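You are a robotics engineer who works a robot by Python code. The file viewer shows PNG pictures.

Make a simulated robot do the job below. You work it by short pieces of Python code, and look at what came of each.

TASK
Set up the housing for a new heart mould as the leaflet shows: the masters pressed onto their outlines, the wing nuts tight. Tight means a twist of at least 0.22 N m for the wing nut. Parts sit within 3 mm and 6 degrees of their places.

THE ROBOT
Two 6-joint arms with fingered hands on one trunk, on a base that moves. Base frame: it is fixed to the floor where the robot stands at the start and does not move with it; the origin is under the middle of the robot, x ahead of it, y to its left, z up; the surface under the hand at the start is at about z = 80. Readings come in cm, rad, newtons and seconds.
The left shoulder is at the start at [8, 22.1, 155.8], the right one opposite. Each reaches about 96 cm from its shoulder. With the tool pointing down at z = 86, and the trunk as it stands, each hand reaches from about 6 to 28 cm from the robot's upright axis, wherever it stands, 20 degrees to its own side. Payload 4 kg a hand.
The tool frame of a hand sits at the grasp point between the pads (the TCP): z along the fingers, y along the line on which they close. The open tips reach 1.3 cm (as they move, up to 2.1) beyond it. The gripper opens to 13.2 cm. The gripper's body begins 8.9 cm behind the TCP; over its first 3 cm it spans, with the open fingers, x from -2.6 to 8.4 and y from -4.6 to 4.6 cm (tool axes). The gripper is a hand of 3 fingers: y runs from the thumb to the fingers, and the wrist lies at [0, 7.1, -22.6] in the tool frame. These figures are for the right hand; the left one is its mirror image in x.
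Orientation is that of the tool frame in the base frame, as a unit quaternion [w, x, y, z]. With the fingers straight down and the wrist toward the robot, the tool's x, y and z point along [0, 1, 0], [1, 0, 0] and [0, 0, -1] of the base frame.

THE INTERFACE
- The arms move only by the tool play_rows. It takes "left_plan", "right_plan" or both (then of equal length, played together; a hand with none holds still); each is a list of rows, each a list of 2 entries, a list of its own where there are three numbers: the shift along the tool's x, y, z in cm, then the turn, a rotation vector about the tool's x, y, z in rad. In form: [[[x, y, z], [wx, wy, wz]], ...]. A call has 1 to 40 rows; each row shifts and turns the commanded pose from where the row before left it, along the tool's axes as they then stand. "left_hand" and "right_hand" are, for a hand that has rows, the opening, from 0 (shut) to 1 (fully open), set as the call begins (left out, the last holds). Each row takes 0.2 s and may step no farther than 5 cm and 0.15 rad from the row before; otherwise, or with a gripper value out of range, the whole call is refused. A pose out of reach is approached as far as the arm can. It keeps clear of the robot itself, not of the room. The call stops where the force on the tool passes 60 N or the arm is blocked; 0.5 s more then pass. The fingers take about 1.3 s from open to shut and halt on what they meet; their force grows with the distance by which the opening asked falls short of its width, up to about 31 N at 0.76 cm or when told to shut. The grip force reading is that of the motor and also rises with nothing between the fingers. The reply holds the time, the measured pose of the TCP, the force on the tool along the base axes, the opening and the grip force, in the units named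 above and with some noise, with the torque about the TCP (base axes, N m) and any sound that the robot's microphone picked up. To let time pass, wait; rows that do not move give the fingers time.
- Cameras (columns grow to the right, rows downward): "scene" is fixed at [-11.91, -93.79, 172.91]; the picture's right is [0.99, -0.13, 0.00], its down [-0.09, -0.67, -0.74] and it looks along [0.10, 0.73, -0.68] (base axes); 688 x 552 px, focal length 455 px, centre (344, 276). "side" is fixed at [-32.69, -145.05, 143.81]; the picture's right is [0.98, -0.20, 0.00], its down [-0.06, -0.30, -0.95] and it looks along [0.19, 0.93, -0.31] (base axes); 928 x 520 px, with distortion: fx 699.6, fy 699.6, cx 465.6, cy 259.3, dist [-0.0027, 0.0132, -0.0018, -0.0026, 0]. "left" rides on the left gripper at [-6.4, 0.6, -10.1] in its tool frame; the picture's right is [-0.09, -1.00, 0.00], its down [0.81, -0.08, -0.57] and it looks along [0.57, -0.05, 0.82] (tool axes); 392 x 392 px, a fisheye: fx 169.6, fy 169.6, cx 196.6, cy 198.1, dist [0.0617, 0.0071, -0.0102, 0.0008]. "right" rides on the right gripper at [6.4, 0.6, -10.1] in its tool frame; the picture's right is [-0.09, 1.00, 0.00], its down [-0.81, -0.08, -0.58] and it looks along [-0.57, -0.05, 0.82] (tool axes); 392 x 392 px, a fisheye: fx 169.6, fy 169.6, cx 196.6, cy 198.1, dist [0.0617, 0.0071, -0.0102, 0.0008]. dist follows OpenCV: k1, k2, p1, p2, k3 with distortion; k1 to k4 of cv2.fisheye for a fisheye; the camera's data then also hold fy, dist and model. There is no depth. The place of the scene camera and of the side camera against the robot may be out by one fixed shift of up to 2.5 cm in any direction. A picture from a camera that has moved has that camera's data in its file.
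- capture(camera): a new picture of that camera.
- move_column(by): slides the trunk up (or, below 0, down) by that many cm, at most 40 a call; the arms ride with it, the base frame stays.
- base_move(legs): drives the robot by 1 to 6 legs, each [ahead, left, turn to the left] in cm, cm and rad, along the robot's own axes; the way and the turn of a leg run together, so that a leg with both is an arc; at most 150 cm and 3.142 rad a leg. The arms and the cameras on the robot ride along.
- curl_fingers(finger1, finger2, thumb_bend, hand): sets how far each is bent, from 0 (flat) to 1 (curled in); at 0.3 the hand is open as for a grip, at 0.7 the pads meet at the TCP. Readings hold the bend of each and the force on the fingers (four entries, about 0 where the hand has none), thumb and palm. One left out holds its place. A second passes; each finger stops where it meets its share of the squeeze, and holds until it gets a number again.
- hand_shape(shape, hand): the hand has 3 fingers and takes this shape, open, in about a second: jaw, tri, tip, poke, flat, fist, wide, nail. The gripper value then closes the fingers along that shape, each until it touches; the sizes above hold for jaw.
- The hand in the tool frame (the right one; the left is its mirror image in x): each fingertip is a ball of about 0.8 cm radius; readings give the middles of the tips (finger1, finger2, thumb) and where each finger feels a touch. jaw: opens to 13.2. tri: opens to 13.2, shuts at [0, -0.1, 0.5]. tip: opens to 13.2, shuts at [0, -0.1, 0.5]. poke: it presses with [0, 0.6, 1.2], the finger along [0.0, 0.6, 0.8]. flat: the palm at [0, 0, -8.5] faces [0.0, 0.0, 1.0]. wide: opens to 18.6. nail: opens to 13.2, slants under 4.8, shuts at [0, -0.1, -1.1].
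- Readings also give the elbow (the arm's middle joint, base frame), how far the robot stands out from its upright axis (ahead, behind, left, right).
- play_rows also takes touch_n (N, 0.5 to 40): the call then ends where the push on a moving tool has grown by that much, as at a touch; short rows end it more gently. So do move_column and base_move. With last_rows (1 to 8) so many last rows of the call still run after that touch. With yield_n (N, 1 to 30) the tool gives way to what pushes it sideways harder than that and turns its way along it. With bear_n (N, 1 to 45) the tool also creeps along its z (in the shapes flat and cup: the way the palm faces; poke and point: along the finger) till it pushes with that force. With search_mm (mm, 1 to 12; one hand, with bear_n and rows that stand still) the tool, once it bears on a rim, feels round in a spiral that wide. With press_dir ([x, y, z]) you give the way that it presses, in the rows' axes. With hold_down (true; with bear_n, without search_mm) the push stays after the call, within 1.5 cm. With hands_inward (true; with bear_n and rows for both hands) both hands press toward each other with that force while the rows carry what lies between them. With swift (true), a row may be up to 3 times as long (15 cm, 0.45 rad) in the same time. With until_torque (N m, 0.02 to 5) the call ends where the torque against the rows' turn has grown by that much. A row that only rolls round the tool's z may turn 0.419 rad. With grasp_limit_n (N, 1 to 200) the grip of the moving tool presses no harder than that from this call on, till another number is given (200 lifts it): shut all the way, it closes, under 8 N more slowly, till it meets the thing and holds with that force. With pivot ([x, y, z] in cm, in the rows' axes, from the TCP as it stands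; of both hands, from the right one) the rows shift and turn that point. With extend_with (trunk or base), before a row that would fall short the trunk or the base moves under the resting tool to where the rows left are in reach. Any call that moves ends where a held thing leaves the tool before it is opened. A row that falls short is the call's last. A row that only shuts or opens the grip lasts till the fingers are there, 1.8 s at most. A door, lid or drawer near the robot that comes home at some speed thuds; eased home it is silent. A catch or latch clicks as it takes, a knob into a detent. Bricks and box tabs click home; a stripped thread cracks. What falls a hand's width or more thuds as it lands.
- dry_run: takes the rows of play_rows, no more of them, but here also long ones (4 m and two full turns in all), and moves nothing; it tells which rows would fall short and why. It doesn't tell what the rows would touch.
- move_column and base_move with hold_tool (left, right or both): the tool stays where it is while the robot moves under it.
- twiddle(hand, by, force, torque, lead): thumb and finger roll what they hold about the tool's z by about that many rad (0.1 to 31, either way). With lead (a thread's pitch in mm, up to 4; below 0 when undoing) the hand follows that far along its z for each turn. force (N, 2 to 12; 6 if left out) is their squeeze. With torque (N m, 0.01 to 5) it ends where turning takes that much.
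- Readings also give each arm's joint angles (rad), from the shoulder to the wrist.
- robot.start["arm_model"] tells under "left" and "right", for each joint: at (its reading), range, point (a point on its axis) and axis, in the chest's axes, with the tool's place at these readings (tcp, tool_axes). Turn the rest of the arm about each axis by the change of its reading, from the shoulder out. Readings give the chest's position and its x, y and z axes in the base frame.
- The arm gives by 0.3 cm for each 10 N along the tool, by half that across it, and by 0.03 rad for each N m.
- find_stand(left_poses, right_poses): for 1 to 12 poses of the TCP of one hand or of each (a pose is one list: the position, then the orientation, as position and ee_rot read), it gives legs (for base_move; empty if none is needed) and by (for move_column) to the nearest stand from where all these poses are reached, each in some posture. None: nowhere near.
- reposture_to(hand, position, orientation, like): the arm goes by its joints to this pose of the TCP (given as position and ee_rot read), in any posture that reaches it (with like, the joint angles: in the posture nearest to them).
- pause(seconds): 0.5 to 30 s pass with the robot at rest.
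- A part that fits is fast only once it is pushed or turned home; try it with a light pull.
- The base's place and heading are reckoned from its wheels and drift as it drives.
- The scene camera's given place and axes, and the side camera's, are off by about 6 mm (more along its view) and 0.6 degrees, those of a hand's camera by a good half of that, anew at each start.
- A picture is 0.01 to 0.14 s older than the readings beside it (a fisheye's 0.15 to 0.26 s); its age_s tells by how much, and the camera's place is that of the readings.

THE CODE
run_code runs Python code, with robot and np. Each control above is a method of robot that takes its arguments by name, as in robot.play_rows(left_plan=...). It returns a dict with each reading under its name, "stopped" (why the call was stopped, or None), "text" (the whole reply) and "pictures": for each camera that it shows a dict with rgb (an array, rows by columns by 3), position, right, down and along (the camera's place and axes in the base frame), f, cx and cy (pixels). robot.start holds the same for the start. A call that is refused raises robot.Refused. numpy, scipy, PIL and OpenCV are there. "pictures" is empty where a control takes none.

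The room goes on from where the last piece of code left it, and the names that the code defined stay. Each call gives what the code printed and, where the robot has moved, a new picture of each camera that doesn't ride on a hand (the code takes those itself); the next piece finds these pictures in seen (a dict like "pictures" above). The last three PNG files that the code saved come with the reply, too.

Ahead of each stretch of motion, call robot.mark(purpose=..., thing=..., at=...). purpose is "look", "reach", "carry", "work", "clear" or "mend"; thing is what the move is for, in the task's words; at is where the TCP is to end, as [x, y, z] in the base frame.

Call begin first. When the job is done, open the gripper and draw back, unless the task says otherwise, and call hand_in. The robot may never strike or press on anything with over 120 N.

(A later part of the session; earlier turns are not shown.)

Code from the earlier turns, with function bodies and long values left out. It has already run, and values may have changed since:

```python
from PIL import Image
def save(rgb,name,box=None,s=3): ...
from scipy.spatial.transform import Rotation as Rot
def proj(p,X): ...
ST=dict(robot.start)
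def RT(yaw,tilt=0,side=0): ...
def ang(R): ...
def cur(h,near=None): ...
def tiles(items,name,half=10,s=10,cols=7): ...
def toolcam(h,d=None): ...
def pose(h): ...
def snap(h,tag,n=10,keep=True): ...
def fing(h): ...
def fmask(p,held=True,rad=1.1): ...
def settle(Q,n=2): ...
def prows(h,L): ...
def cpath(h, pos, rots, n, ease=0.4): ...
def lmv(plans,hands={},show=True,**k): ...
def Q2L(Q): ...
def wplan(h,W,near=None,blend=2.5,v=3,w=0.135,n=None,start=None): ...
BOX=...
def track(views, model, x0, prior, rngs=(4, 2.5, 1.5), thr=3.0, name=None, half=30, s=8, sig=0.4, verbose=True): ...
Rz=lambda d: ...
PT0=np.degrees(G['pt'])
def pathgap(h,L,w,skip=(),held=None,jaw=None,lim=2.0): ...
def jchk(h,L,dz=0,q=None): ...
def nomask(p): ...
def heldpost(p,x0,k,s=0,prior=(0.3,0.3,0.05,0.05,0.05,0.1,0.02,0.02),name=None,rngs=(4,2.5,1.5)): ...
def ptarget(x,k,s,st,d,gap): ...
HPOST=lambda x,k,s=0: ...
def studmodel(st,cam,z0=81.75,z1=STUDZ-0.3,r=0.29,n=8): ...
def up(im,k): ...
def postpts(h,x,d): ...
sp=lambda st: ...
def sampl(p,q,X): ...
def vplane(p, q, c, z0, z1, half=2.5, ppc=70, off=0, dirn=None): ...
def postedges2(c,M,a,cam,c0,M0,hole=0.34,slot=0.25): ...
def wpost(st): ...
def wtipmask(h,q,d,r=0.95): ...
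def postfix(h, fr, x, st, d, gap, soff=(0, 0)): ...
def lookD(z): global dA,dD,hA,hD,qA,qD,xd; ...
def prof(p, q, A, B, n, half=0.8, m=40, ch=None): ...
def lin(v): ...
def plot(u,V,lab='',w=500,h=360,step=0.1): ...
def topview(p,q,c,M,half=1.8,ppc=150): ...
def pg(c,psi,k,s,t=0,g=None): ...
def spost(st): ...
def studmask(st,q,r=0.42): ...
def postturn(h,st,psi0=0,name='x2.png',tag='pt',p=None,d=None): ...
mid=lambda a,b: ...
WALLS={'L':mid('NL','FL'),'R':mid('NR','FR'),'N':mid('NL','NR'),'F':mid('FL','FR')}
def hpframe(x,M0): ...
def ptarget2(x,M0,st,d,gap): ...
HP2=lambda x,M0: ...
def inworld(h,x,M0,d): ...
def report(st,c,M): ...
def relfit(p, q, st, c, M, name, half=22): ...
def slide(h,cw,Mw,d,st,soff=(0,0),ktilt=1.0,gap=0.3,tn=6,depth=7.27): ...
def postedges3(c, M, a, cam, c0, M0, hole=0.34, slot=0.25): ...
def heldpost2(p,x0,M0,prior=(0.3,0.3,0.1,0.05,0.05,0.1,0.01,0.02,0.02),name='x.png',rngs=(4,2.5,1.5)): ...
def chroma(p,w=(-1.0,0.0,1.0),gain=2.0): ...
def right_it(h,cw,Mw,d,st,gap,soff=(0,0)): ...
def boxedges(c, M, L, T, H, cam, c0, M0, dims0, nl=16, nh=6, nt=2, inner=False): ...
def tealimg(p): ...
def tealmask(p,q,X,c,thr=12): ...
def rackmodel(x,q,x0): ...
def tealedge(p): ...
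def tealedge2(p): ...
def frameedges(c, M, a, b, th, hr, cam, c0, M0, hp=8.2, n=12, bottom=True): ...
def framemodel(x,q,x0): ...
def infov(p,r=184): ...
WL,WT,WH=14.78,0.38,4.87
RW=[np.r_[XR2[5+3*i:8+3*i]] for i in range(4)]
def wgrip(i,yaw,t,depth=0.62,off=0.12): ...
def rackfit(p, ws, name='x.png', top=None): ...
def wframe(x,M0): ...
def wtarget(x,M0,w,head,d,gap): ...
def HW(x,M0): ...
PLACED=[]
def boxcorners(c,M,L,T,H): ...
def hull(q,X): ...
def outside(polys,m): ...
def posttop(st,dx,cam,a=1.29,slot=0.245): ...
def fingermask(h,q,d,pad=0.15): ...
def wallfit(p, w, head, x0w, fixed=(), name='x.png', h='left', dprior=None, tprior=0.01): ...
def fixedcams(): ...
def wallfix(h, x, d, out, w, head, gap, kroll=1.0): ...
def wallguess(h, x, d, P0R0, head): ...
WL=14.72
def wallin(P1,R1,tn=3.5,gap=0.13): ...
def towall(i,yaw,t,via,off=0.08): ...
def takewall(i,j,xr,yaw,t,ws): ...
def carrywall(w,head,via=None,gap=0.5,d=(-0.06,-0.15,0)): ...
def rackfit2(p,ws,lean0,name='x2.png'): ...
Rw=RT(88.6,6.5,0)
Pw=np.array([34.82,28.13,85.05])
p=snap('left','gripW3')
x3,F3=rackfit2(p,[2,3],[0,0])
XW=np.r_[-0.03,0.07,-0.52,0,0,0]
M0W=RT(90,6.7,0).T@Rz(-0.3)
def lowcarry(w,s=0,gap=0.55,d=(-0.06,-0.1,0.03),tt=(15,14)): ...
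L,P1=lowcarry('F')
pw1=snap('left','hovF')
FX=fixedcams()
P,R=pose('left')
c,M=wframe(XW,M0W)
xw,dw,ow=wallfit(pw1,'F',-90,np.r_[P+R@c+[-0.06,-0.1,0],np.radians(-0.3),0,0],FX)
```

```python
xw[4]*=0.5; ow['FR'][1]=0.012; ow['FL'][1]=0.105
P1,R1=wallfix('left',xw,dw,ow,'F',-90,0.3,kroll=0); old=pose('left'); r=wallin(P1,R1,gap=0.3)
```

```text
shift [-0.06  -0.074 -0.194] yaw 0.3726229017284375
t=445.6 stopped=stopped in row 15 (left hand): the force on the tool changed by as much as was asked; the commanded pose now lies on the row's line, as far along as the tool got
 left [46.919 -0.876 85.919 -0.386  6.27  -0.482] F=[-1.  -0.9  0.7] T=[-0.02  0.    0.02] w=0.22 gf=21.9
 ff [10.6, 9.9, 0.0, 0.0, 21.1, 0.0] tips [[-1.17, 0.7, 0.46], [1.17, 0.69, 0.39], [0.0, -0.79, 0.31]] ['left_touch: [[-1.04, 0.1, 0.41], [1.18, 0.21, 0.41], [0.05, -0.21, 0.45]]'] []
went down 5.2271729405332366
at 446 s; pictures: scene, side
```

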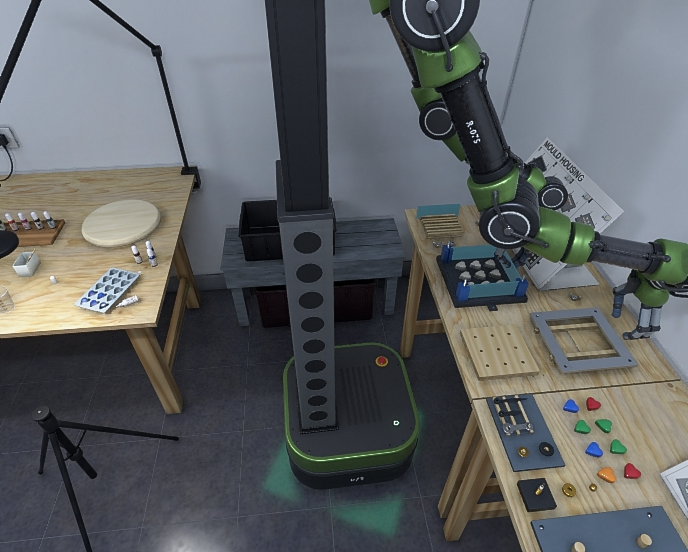

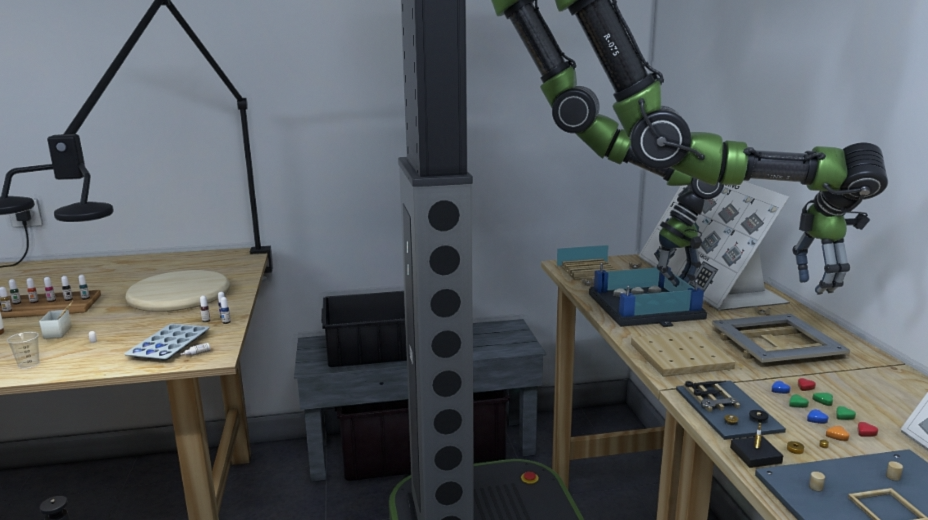

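```python
pw2=snap('left','inF'); save(pw2['rgb'],'x.png',(120,20,280,300),4)
PLACED.append('F'); BOX['wF']=(WALLS['F'],0.2,7.4,81.6,86.55,np.radians(PT0)); BOX.pop('w4')
Rw=Rot.from_rotvec(Rz(88.5)[:,0]*np.radians(-12)).as_matrix()@RT(88.5,6.7,0); aw=ang(Rw); Pw=np.array([34.87,31.48,85.35-1.05])-Rw[:,2]*0.45+[0,0.03,0]; hov=Pw+[0,0,2.7]; print(aw,Pw)
c0=cur('left',0)
Q=wplan('left',[np.r_[c0[:2],89.6,c0[3:]],np.r_[39.5,10,90.3,20,14,-6],np.r_[36,25,89.6,70,10,-12],np.r_[hov+[0,0,1.5],aw],np.r_[hov,aw]],near=0,blend=3,v=3.8); L=[pose('left')]+Q2L(settle(Q))
ok=jchk('left',L); print(pathgap('left',L[3:],1.5,jaw=True,skip=('rack',)))
if ok:
    robot.mark(purpose='reach',thing='wall',at=Pw.tolist())
    r=lmv({'left':L},{'left':1.5/13.2}); pH=snap('left','hovW4'); x4,F4=rackfit2(pH,[3],[0]); print(F4[0][0])
```

```text
[ 89.899   6.553 -12.08 ] [34.776 31.46  84.737]
left n 18 bad [] margins [1.295 0.848 0.737 2.28  0.13  2.143] end [ 0.573 -0.277  1.634  0.582 -1.562  0.843] dq 0.24
{'rodFL': 1.5}
t=450.1 stopped=None
 left [ 34.863  31.545  87.423  89.87    6.65  -12.233] F=[-0.2  0.4  0.1] T=[-0.01  0.    0.03] w=1.41 gf=0.1
fit [ 0.121 -0.051 -0.039  0.221  0.001 -0.706] n [43] med px 0.11 in 1.0
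[34.929 31.458 85.311]
at 450 s; pictures: scene, side, x.png, x2.png
```

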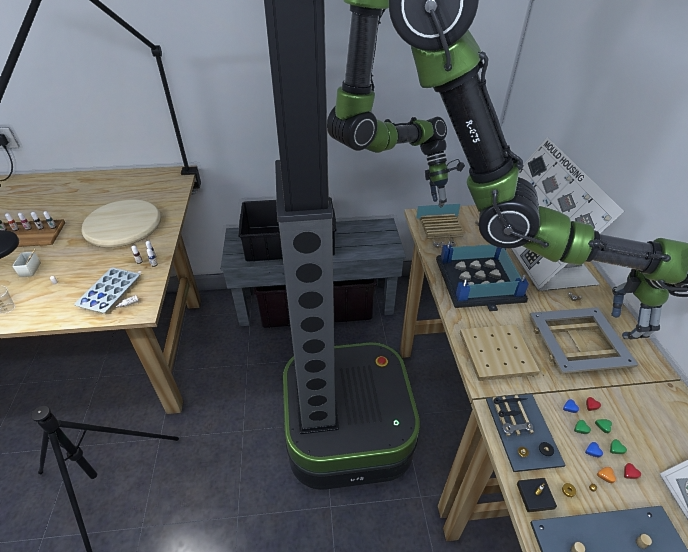

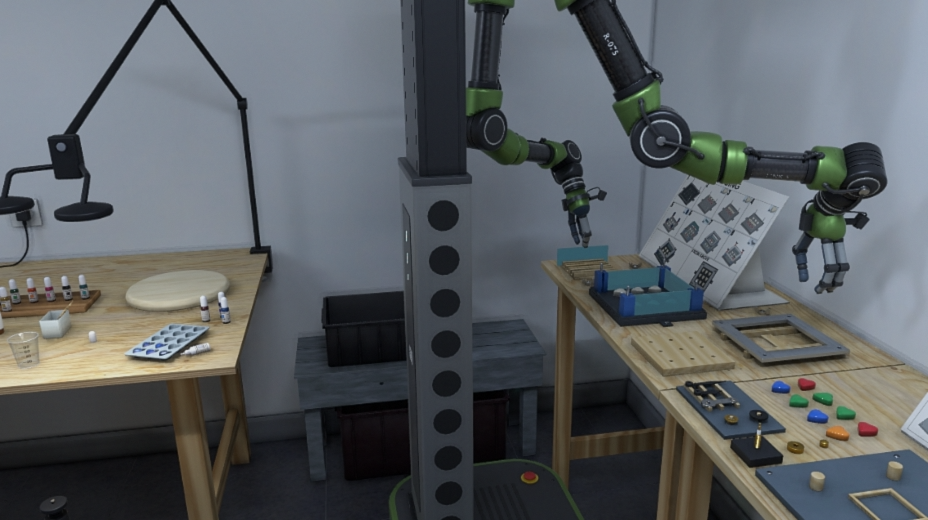

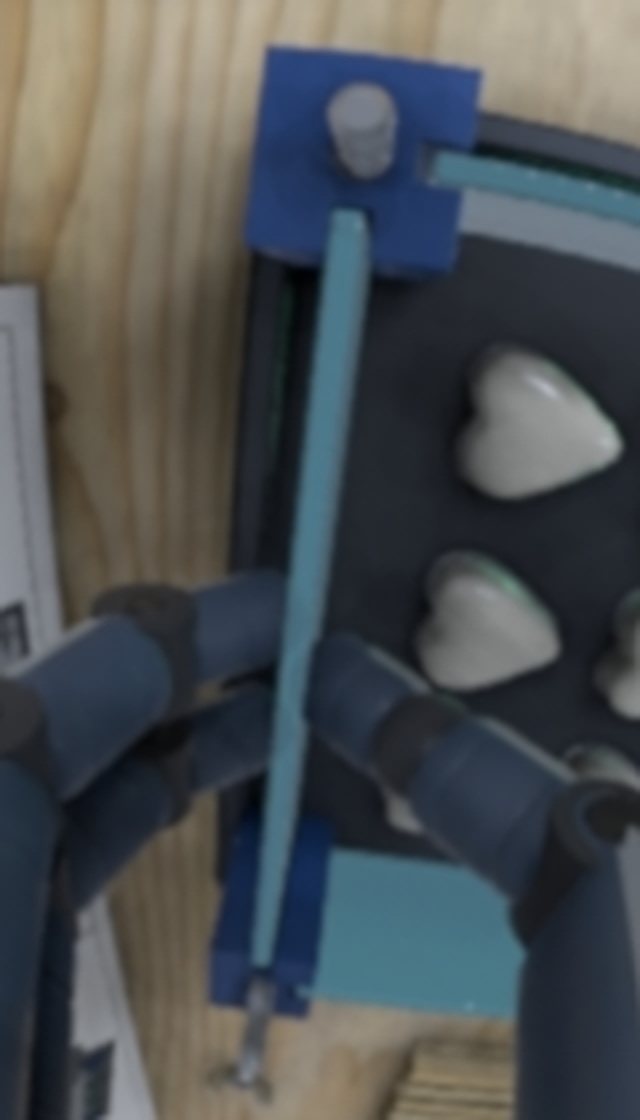

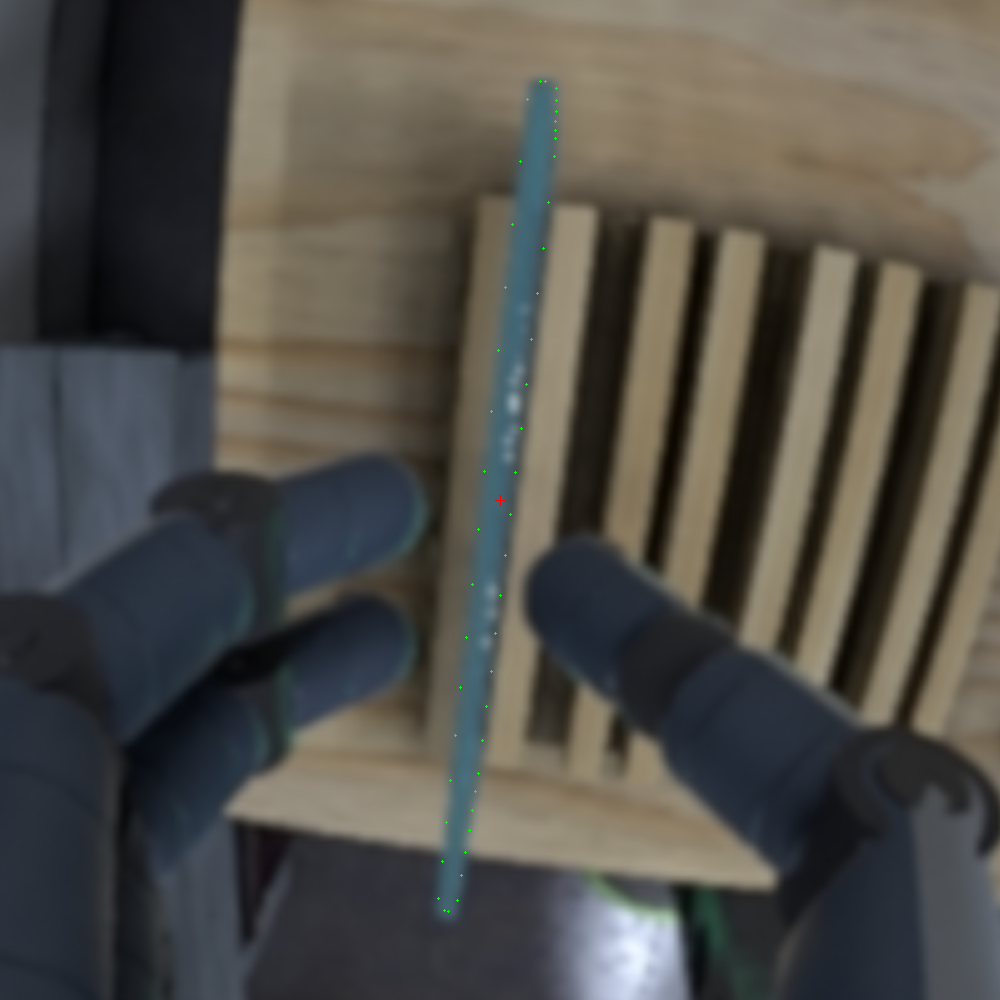

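```python
Pw=np.array([34.93,31.47,85.35-1.05])-Rw[:,2]*0.45+[0,0.03,0]
r=lmv({'left':cpath('left',[(1,Pw)],[(1,Rw)],3)})
r=lmv({'left':[pose('left')]*4},{'left':0},grasp_limit_n=22); fing('left')
p=snap('left','gripW4'); x4,F4=rackfit2(p,[3],[0]); P,R=pose('left'); XW=np.r_[R.T@(F4[0][0]-P),0,0,0]; M0W=Rw.T@Rz(88.5-90-0.2); print(XW,F4[0][0])
BOX.pop('rk'); L,P1=lowcarry('N',s=-8,tt=(14,13))
```

```text
t=451.2 stopped=None
 left [ 34.833  31.451  84.736  89.848   6.634 -12.253] F=[-0.4  0.4  0.2] T=[0.05 0.   0.  ] w=1.41 gf=0.2
t=452.6 stopped=None
 left [ 34.82   31.445  84.73   89.825   6.667 -12.327] F=[ 0.7  0.3 -0.3] T=[ 0.   -0.02  0.03] w=0.01 gf=22.1
 ff [10.6, 11.7, 0.0, 0.1, 22.5, 0.0] tips [[-1.16, 0.78, 0.54], [1.16, 0.8, 0.56], [-0.05, -0.74, 0.31]] ['left_touch: [[-1.17, 0.29, 0.35], [1.11, 0.3, 0.5], [0.01, -0.06, 0.41]]'] []
fit [ 0.125 -0.129 -0.103  0.389 -0.001  2.115] n [34] med px 0.17 in 1.0
[-0.22   0.231 -0.453  0.     0.     0.   ] [34.939 31.617 85.243]
[30.291 -0.285 91.428] [  0.261   6.553 -12.08 ]
left n 21 bad [] margins [1.289 0.852 0.784 2.277 0.078 2.14 ] end [-0.578 -0.148  1.639  0.481 -1.885  0.554] dq 0.1
{'wL': 0.9, 'wR': 1.0, 'pNL': 0.5, 'pNR': 0.5, 'rodNL': 0.4, 'rodNR': 0.6}
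every row is in reach
left fingertips at the last pose, as now bent (base frame): [[31.1, -1.5, 91.4], [31.1, 0.8, 90.9], [29.6, -0.3, 91.1]]
at 453 s; pictures: scene, side, x2.png
```

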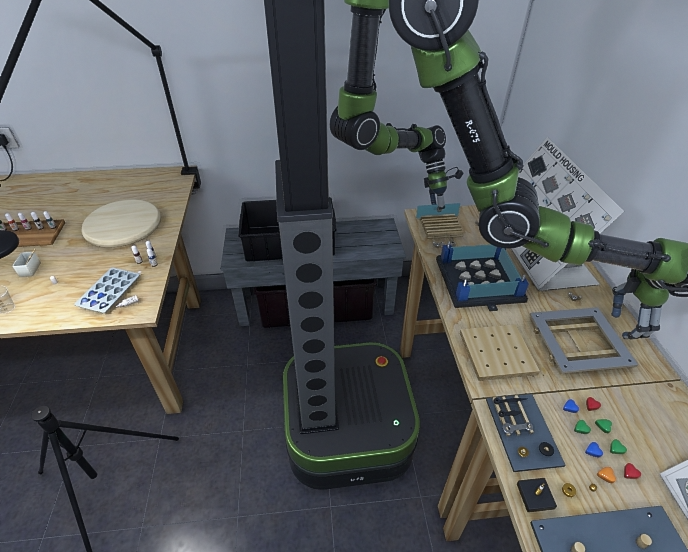

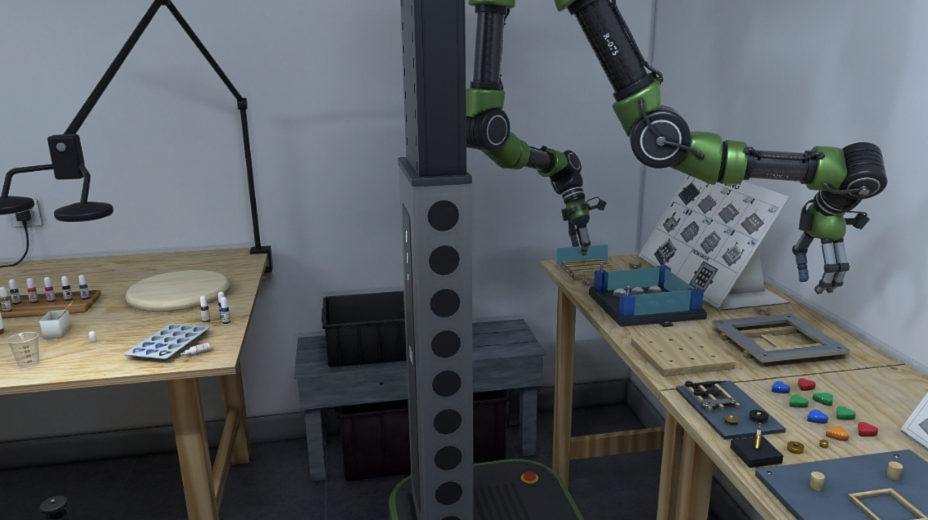

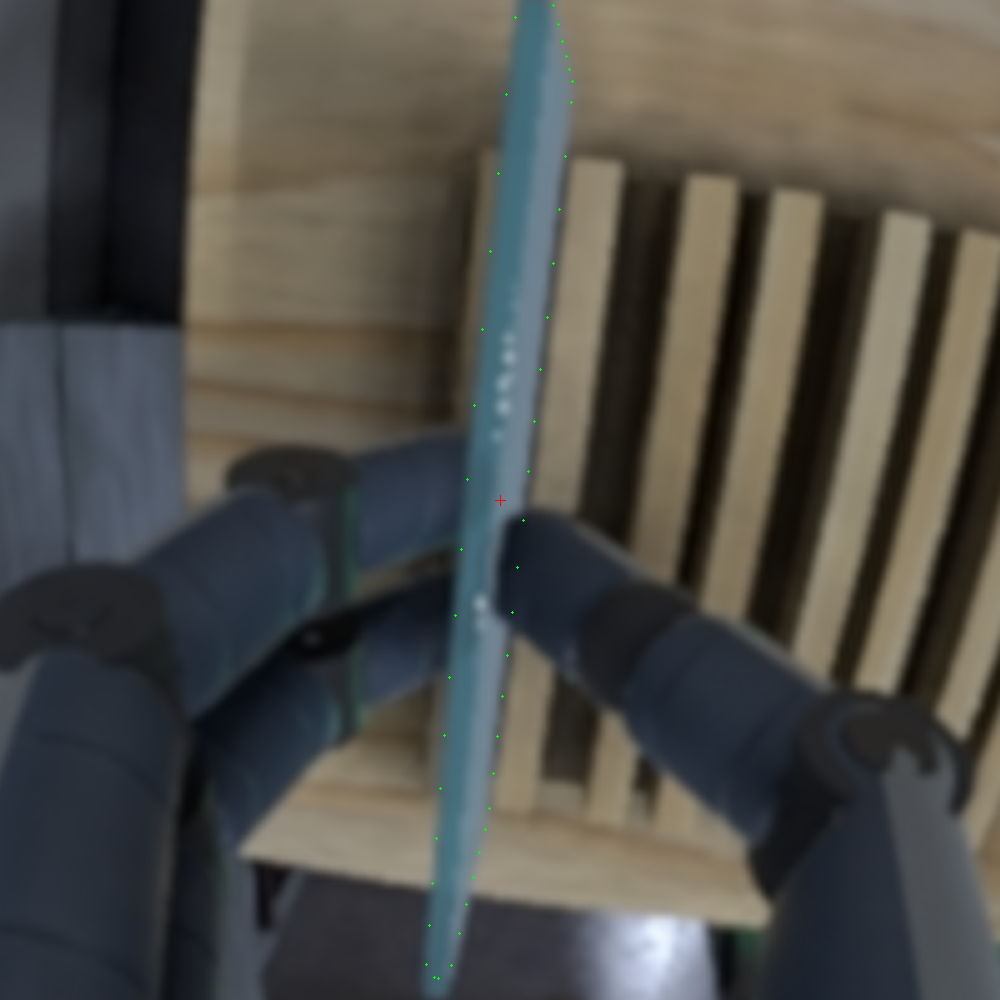

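```python
def heldwall(p,x0,M0,name='x2.png',rngs=(4,2.5,1.5,1.2)):
    tc=toolcam(p['hand']); x=np.array(x0,float)
    mod=lambda x,q,x0:boxedges(*wframe(x,M0),WL,WT,WH,q['position'],*wframe(x0,M0),(WL,WT,WH),nl=24,nt=4)
    for it in range(2): x=track([(tealimg(p),tc,tealedge(p))],mod,x,[0.3,0.3,0.3,0.05,0.01,0.03],rngs=rngs,verbose=it==1)
    uv=proj(tc,mod(x,tc,x)[0]); tiles([(p,uv.mean(0),'',uv)],name,half=120,s=4,cols=1); return x
XW=heldwall(p,np.r_[-0.25,0.25,-0.8,-0.035,0,0],M0W); print(np.degrees(XW[3:]))
```

```text
fit [-0.276  0.226 -0.184 -0.045  0.015  0.013] n [48] med px 0.12 in 1.0
[-2.55   0.878  0.737]
at 453 s; pictures: x2.png
```

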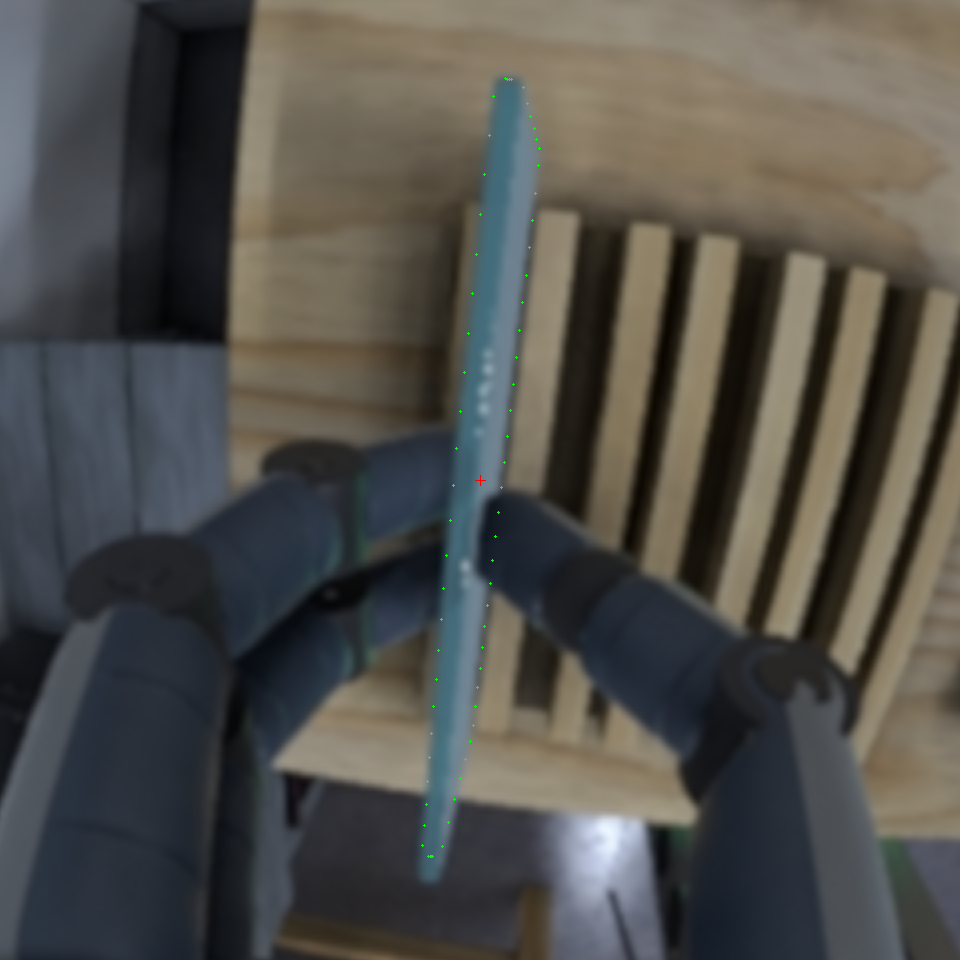

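```python
def heldwall(p,x0,M0,name='x2.png',rngs=(4,2.5,1.5,1.2)):
    tc=toolcam(p['hand']); x=np.array(x0,float); fm=fmask(p,False,rad=1.0)
    mod=lambda x,q,x0:boxedges(*wframe(x,M0),WL,WT,WH,q['position'],*wframe(x0,M0),(WL,WT,WH),nl=24,nt=4)
    for it in range(2): x=track([(p,tc,fm)],mod,x,[0.3,0.3,0.3,0.05,0.005,0.03],rngs=rngs,verbose=it==1)
    uv=proj(tc,mod(x,tc,x)[0]); tiles([(p,uv.mean(0),'',uv)],name,half=120,s=4,cols=1); return x
XW=heldwall(p,np.r_[-0.25,0.25,-0.8,-0.04,0,0.01],M0W); print(np.degrees(XW[3:]))
XW[3]*=0.6; L,P1=lowcarry('N',s=-8,tt=(14,13))
```

```text
fit [-0.198  0.235 -0.887 -0.022 -0.001  0.009] n [58] med px 0.12 in 0.97
[-1.238 -0.054  0.528]
[30.347 -0.395 91.009] [ -0.272   7.297 -12.043]
left n 21 bad [] margins [1.281 0.853 0.798 2.277 0.091 2.14 ] end [-0.586 -0.148  1.628  0.47  -1.867  0.543] dq 0.1
{'wL': 0.9, 'wR': 1.0, 'pNL': 0.5, 'pNR': 0.5, 'rodNL': 0.4, 'rodNR': 0.6}
every row is in reach
left fingertips at the last pose, as now bent (base frame): [[31.1, -1.7, 90.9], [31.2, 0.7, 90.4], [29.6, -0.4, 90.7]]
at 453 s; pictures: scene, side, x2.png
```

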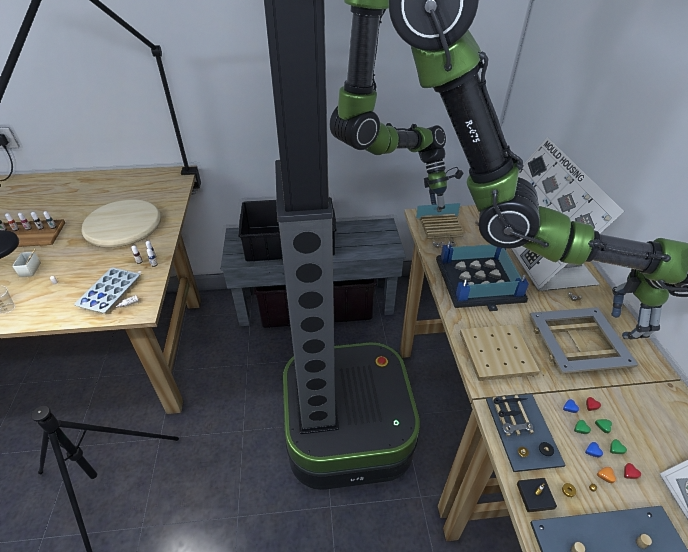

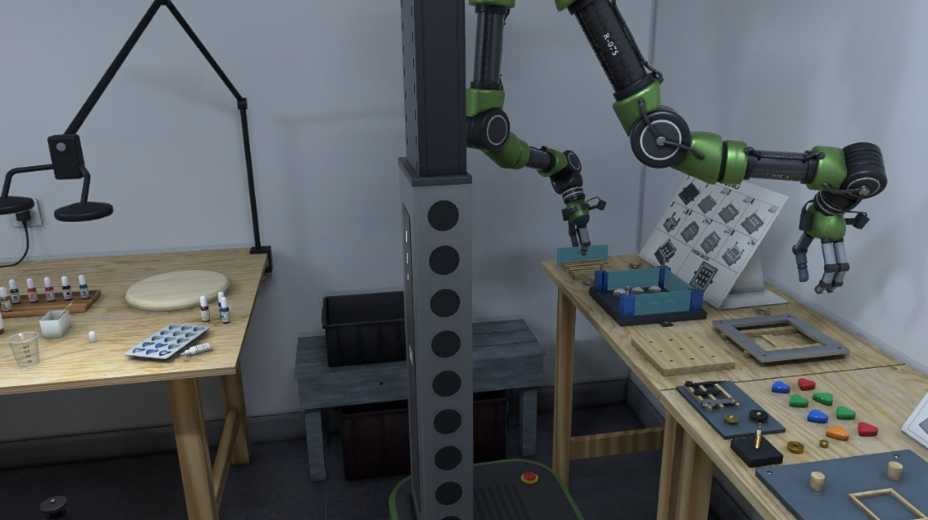

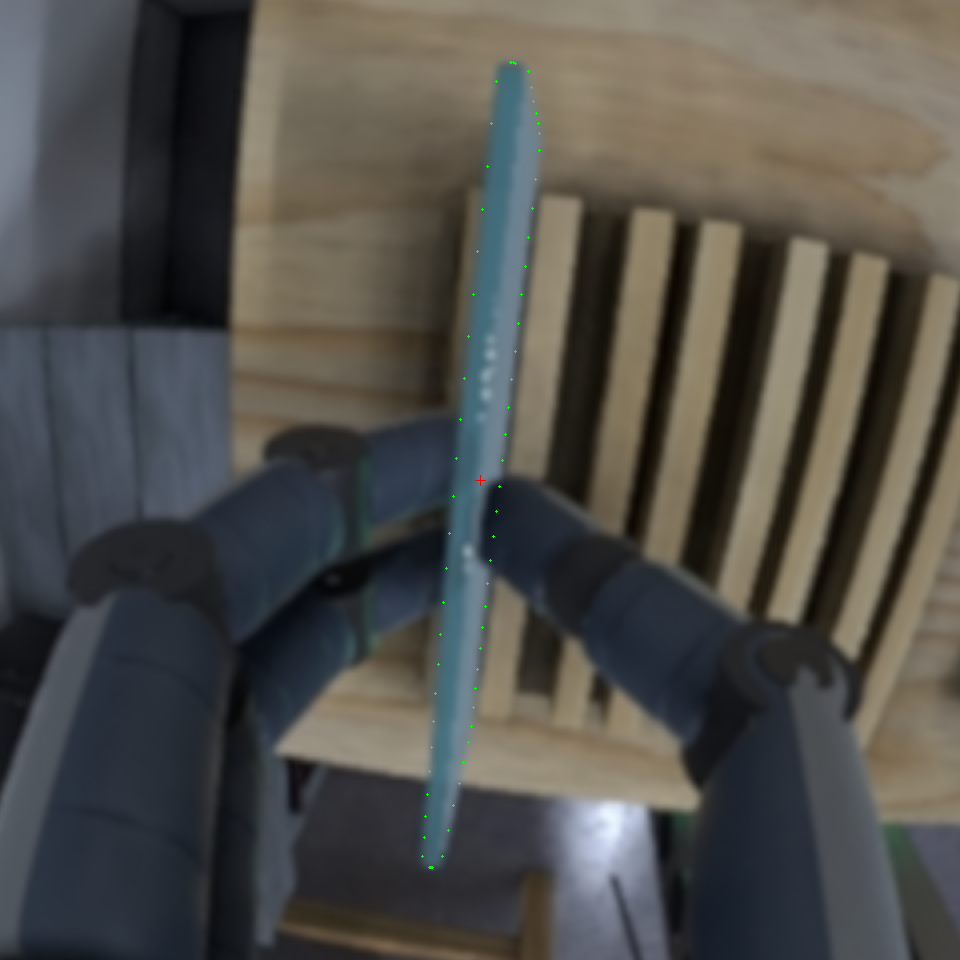

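```python
robot.mark(purpose='carry',thing='wall',at=[P1[0],P1[1],85.6])
r=lmv({'left':L}); fing('left'); pw1=snap('left','hovN'); FX=fixedcams(); P,R=pose('left'); c,M=wframe(XW,M0W)
xw,dw,ow=wallfit(pw1,'N',-90,np.r_[P+R@c+[-0.06,-0.1,0],np.radians(-0.3),0,0],FX)
```

```text
t=457.2 stopped=None
 left [ 30.283  -0.399  91.037  -0.288   7.205 -12.078] F=[-0.3 -0.2  0.5] T=[0.01 0.   0.01] w=0.01 gf=22.3
 ff [10.5, 11.1, 0.0, 0.0, 21.6, 0.0] tips [[-1.16, 0.78, 0.54], [1.16, 0.8, 0.56], [-0.05, -0.74, 0.31]] ['left_touch: [[-1.17, 0.39, 0.37], [1.11, 0.26, 0.47], [0.01, -0.13, 0.38]]'] []
hand offset [-0.058 -0.086  0.031] [-0.004 -0.008 -0.009] [29, 29, 26, 26, 20] med 0.09
fit [30.336 -0.501 92.153 -0.021  0.005  0.007  0.38  14.73  -0.015 -0.005  0.251  0.026  0.005 -0.49   0.027 -0.023 -0.218  0.074  0.14  -0.105  0.118  0.08   0.138] n [69, 98, 55, 91, 59, 59] med px 0.19 in 0.88
NR end room 0.164 across -0.104 gap 0.70 post [-0.015 -0.005  0.251]
NL end room 0.114 across -0.236 gap 0.77 post [ 0.026  0.005 -0.49 ]
roll, pitch, yaw [-1.205  0.285  0.374] T,L [ 0.38 14.73] shift [ 0.027 -0.023 -0.218  0.074  0.14  -0.105  0.118  0.08   0.138]
at 457 s; pictures: scene, side, t.png, x.png
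```

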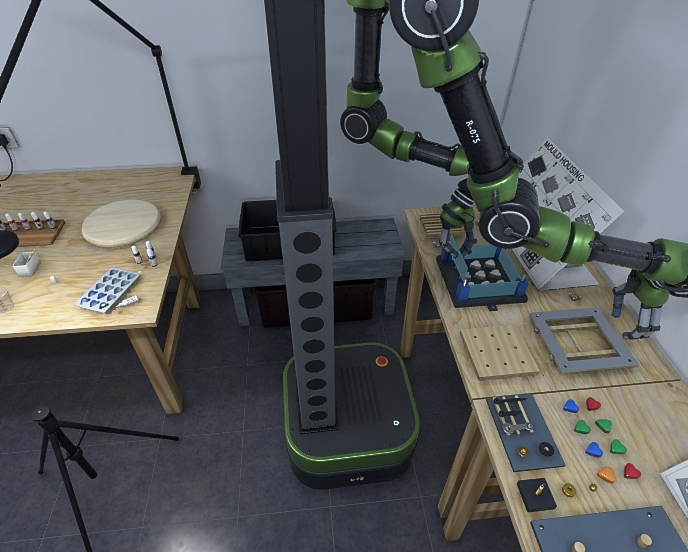

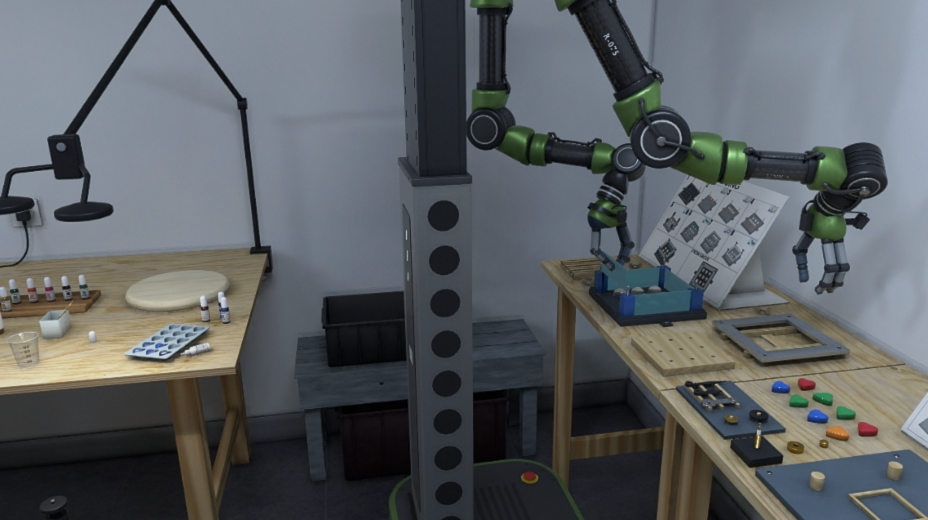

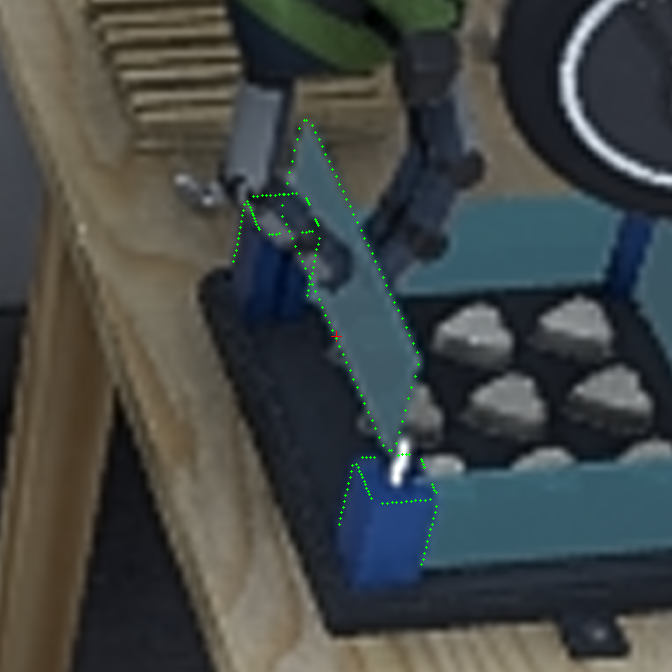

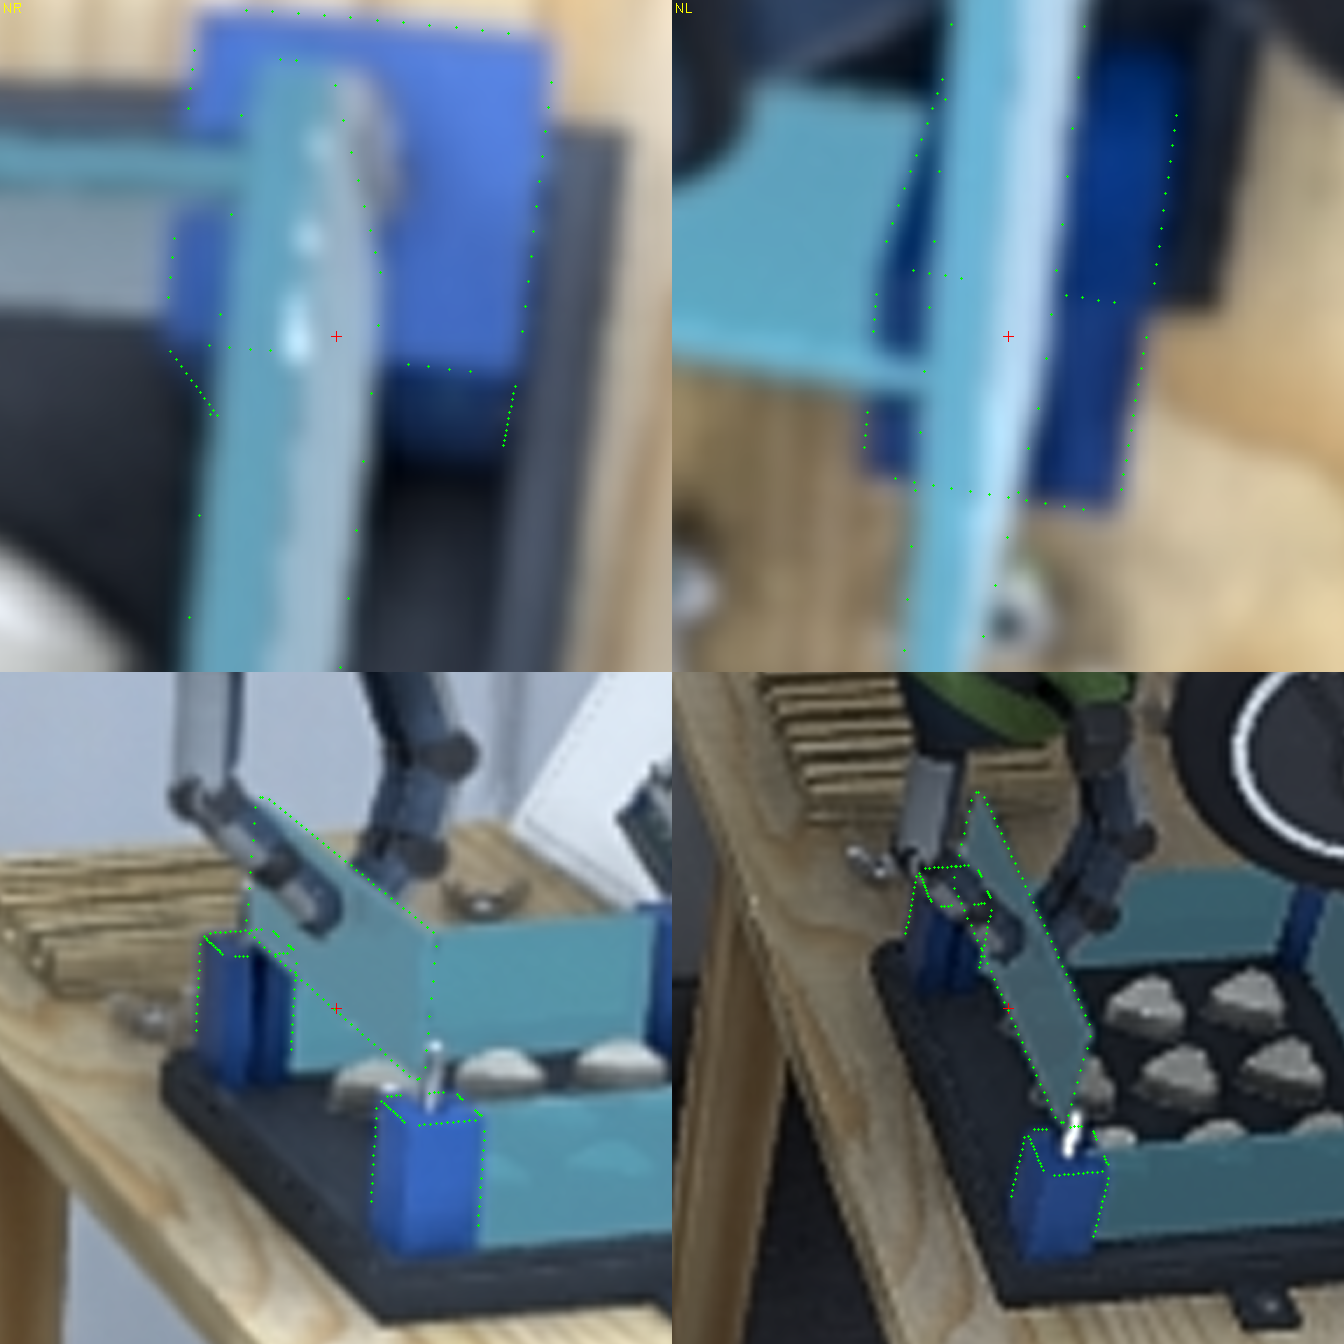

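```python
P1,R1=wallfix('left',xw,dw,ow,'N',-90,0.3,kroll=0.6); old=pose('left')
r=lmv({'left':cpath('left',[(1,P1)],[(1,R1)],2)+[(P1,R1)]})
pw1=snap('left','hovN2'); FX=fixedcams(); xw,dw,ow=wallfit(pw1,'N',-90,wallguess('left',xw,dw,old,-90),FX)
```

```text
shift [ 0.169 -0.029 -0.434] yaw -0.5285114068694631
t=458.0 stopped=None
 left [ 30.352  -0.428  90.682  -0.798   7.757 -12.249] F=[-0.1  0.2 -1.1] T=[ 0.03 -0.04  0.01] w=0.01 gf=21.7
hand offset [-0.068 -0.095 -0.008] [-0.004  0.006 -0.012] [29, 29, 26, 26, 20] med 0.08
fit [30.431 -0.541 91.714 -0.013  0.002 -0.004  0.381 14.728 -0.019  0.01   0.361  0.018 -0.01  -0.639 -0.012 -0.031 -0.191  0.059  0.095 -0.082  0.107  0.039  0.105] n [67, 90, 53, 91, 58, 57] med px 0.19 in 0.87
NR end room 0.100 across -0.035 gap 0.28 post [-0.019  0.01   0.361]
NL end room 0.149 across -0.014 gap 0.31 post [ 0.018 -0.01  -0.639]
roll, pitch, yaw [-0.726  0.126 -0.21 ] T,L [ 0.381 14.728] shift [-0.012 -0.031 -0.191  0.059  0.095 -0.082  0.107  0.039  0.105]
at 458 s; pictures: scene, side, t.png, x.png
```

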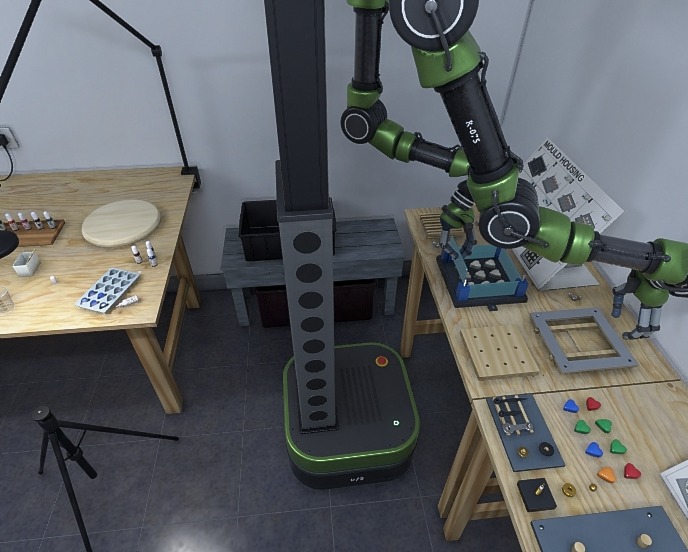

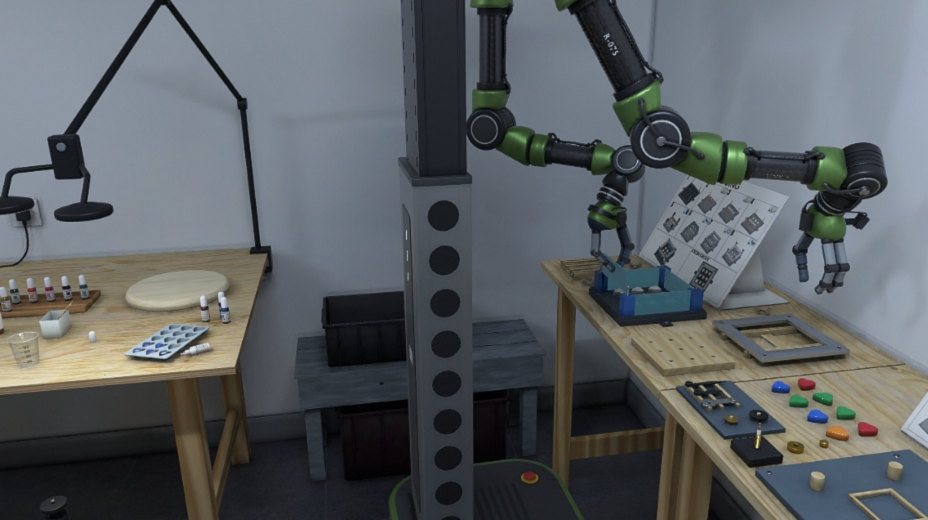

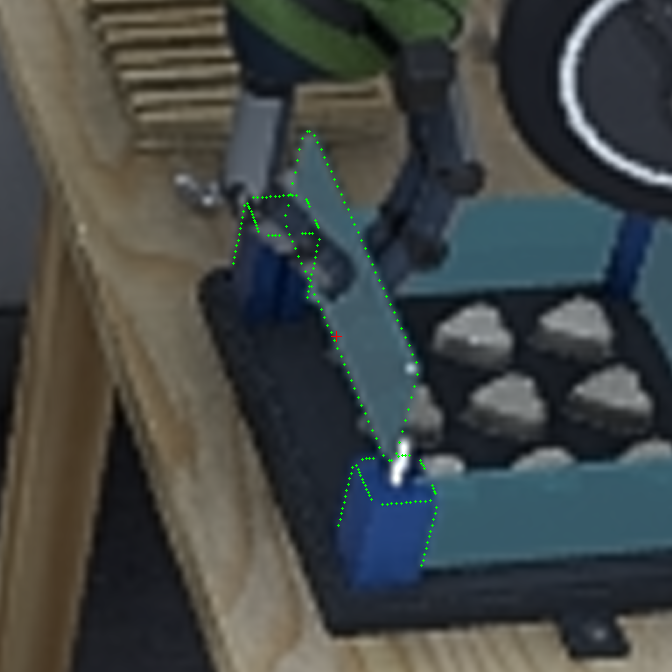

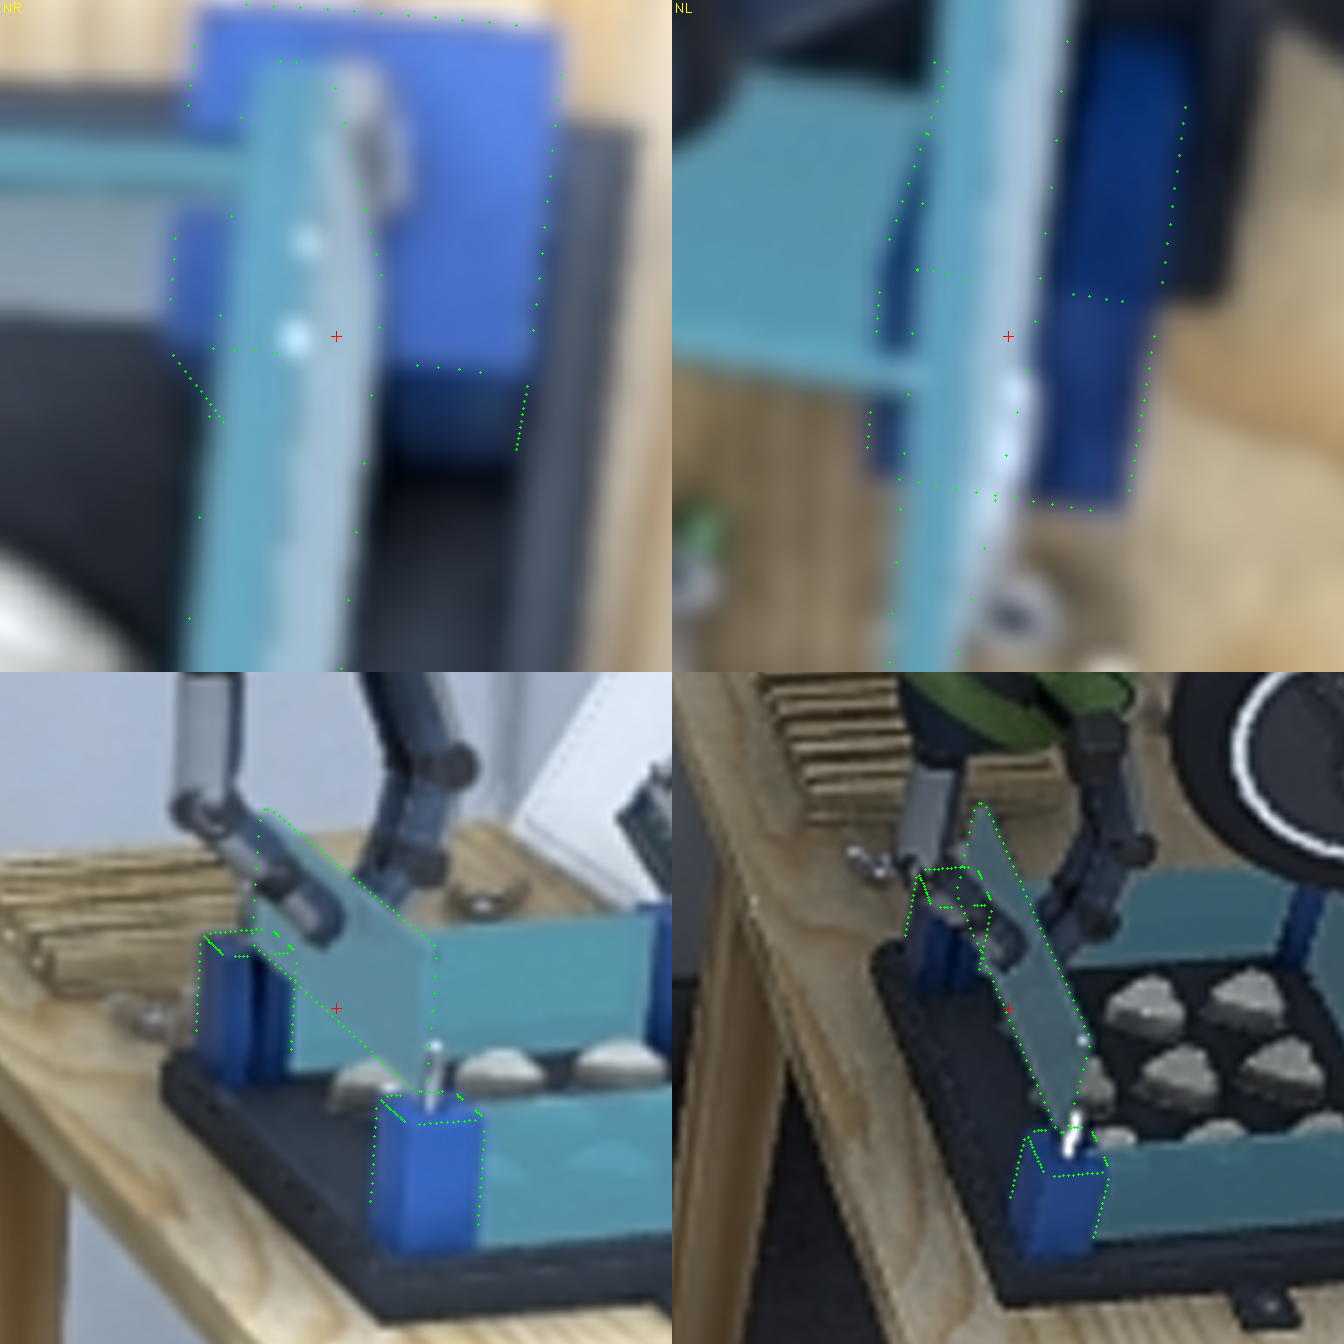

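```python
xw[4]=0
P1,R1=wallfix('left',xw,dw,ow,'N',-90,0.25,kroll=0); old=pose('left'); r=wallin(P1,R1,gap=0.25)
pw2=snap('left','inN'); Image.fromarray(up(pw2['rgb'],3)).save('x.png')
```

```text
shift [ 0.025  0.024 -0.045] yaw 0.08450278960099285
t=462.0 stopped=stopped in row 15 (left hand): the force on the tool changed by as much as was asked; the commanded pose now lies on the row's line, as far along as the tool got
 left [ 30.498  -0.46   85.553  -0.775   7.623 -12.143] F=[-0.8  0.2 -0.5] T=[-0.03  0.02 -0.01] w=0.01 gf=22.5
 ff [11.1, 12.0, 0.0, 0.1, 23.5, 0.0] tips [[-1.16, 0.78, 0.54], [1.22, 0.69, 0.46], [-0.05, -0.62, 0.44]] ['left_touch: [[-1.12, 0.22, 0.39], [1.1, 0.23, 0.39], [-0.02, -0.21, 0.41]]'] []
went down 5.084153363781198
at 462 s; pictures: scene, side, x.png
```

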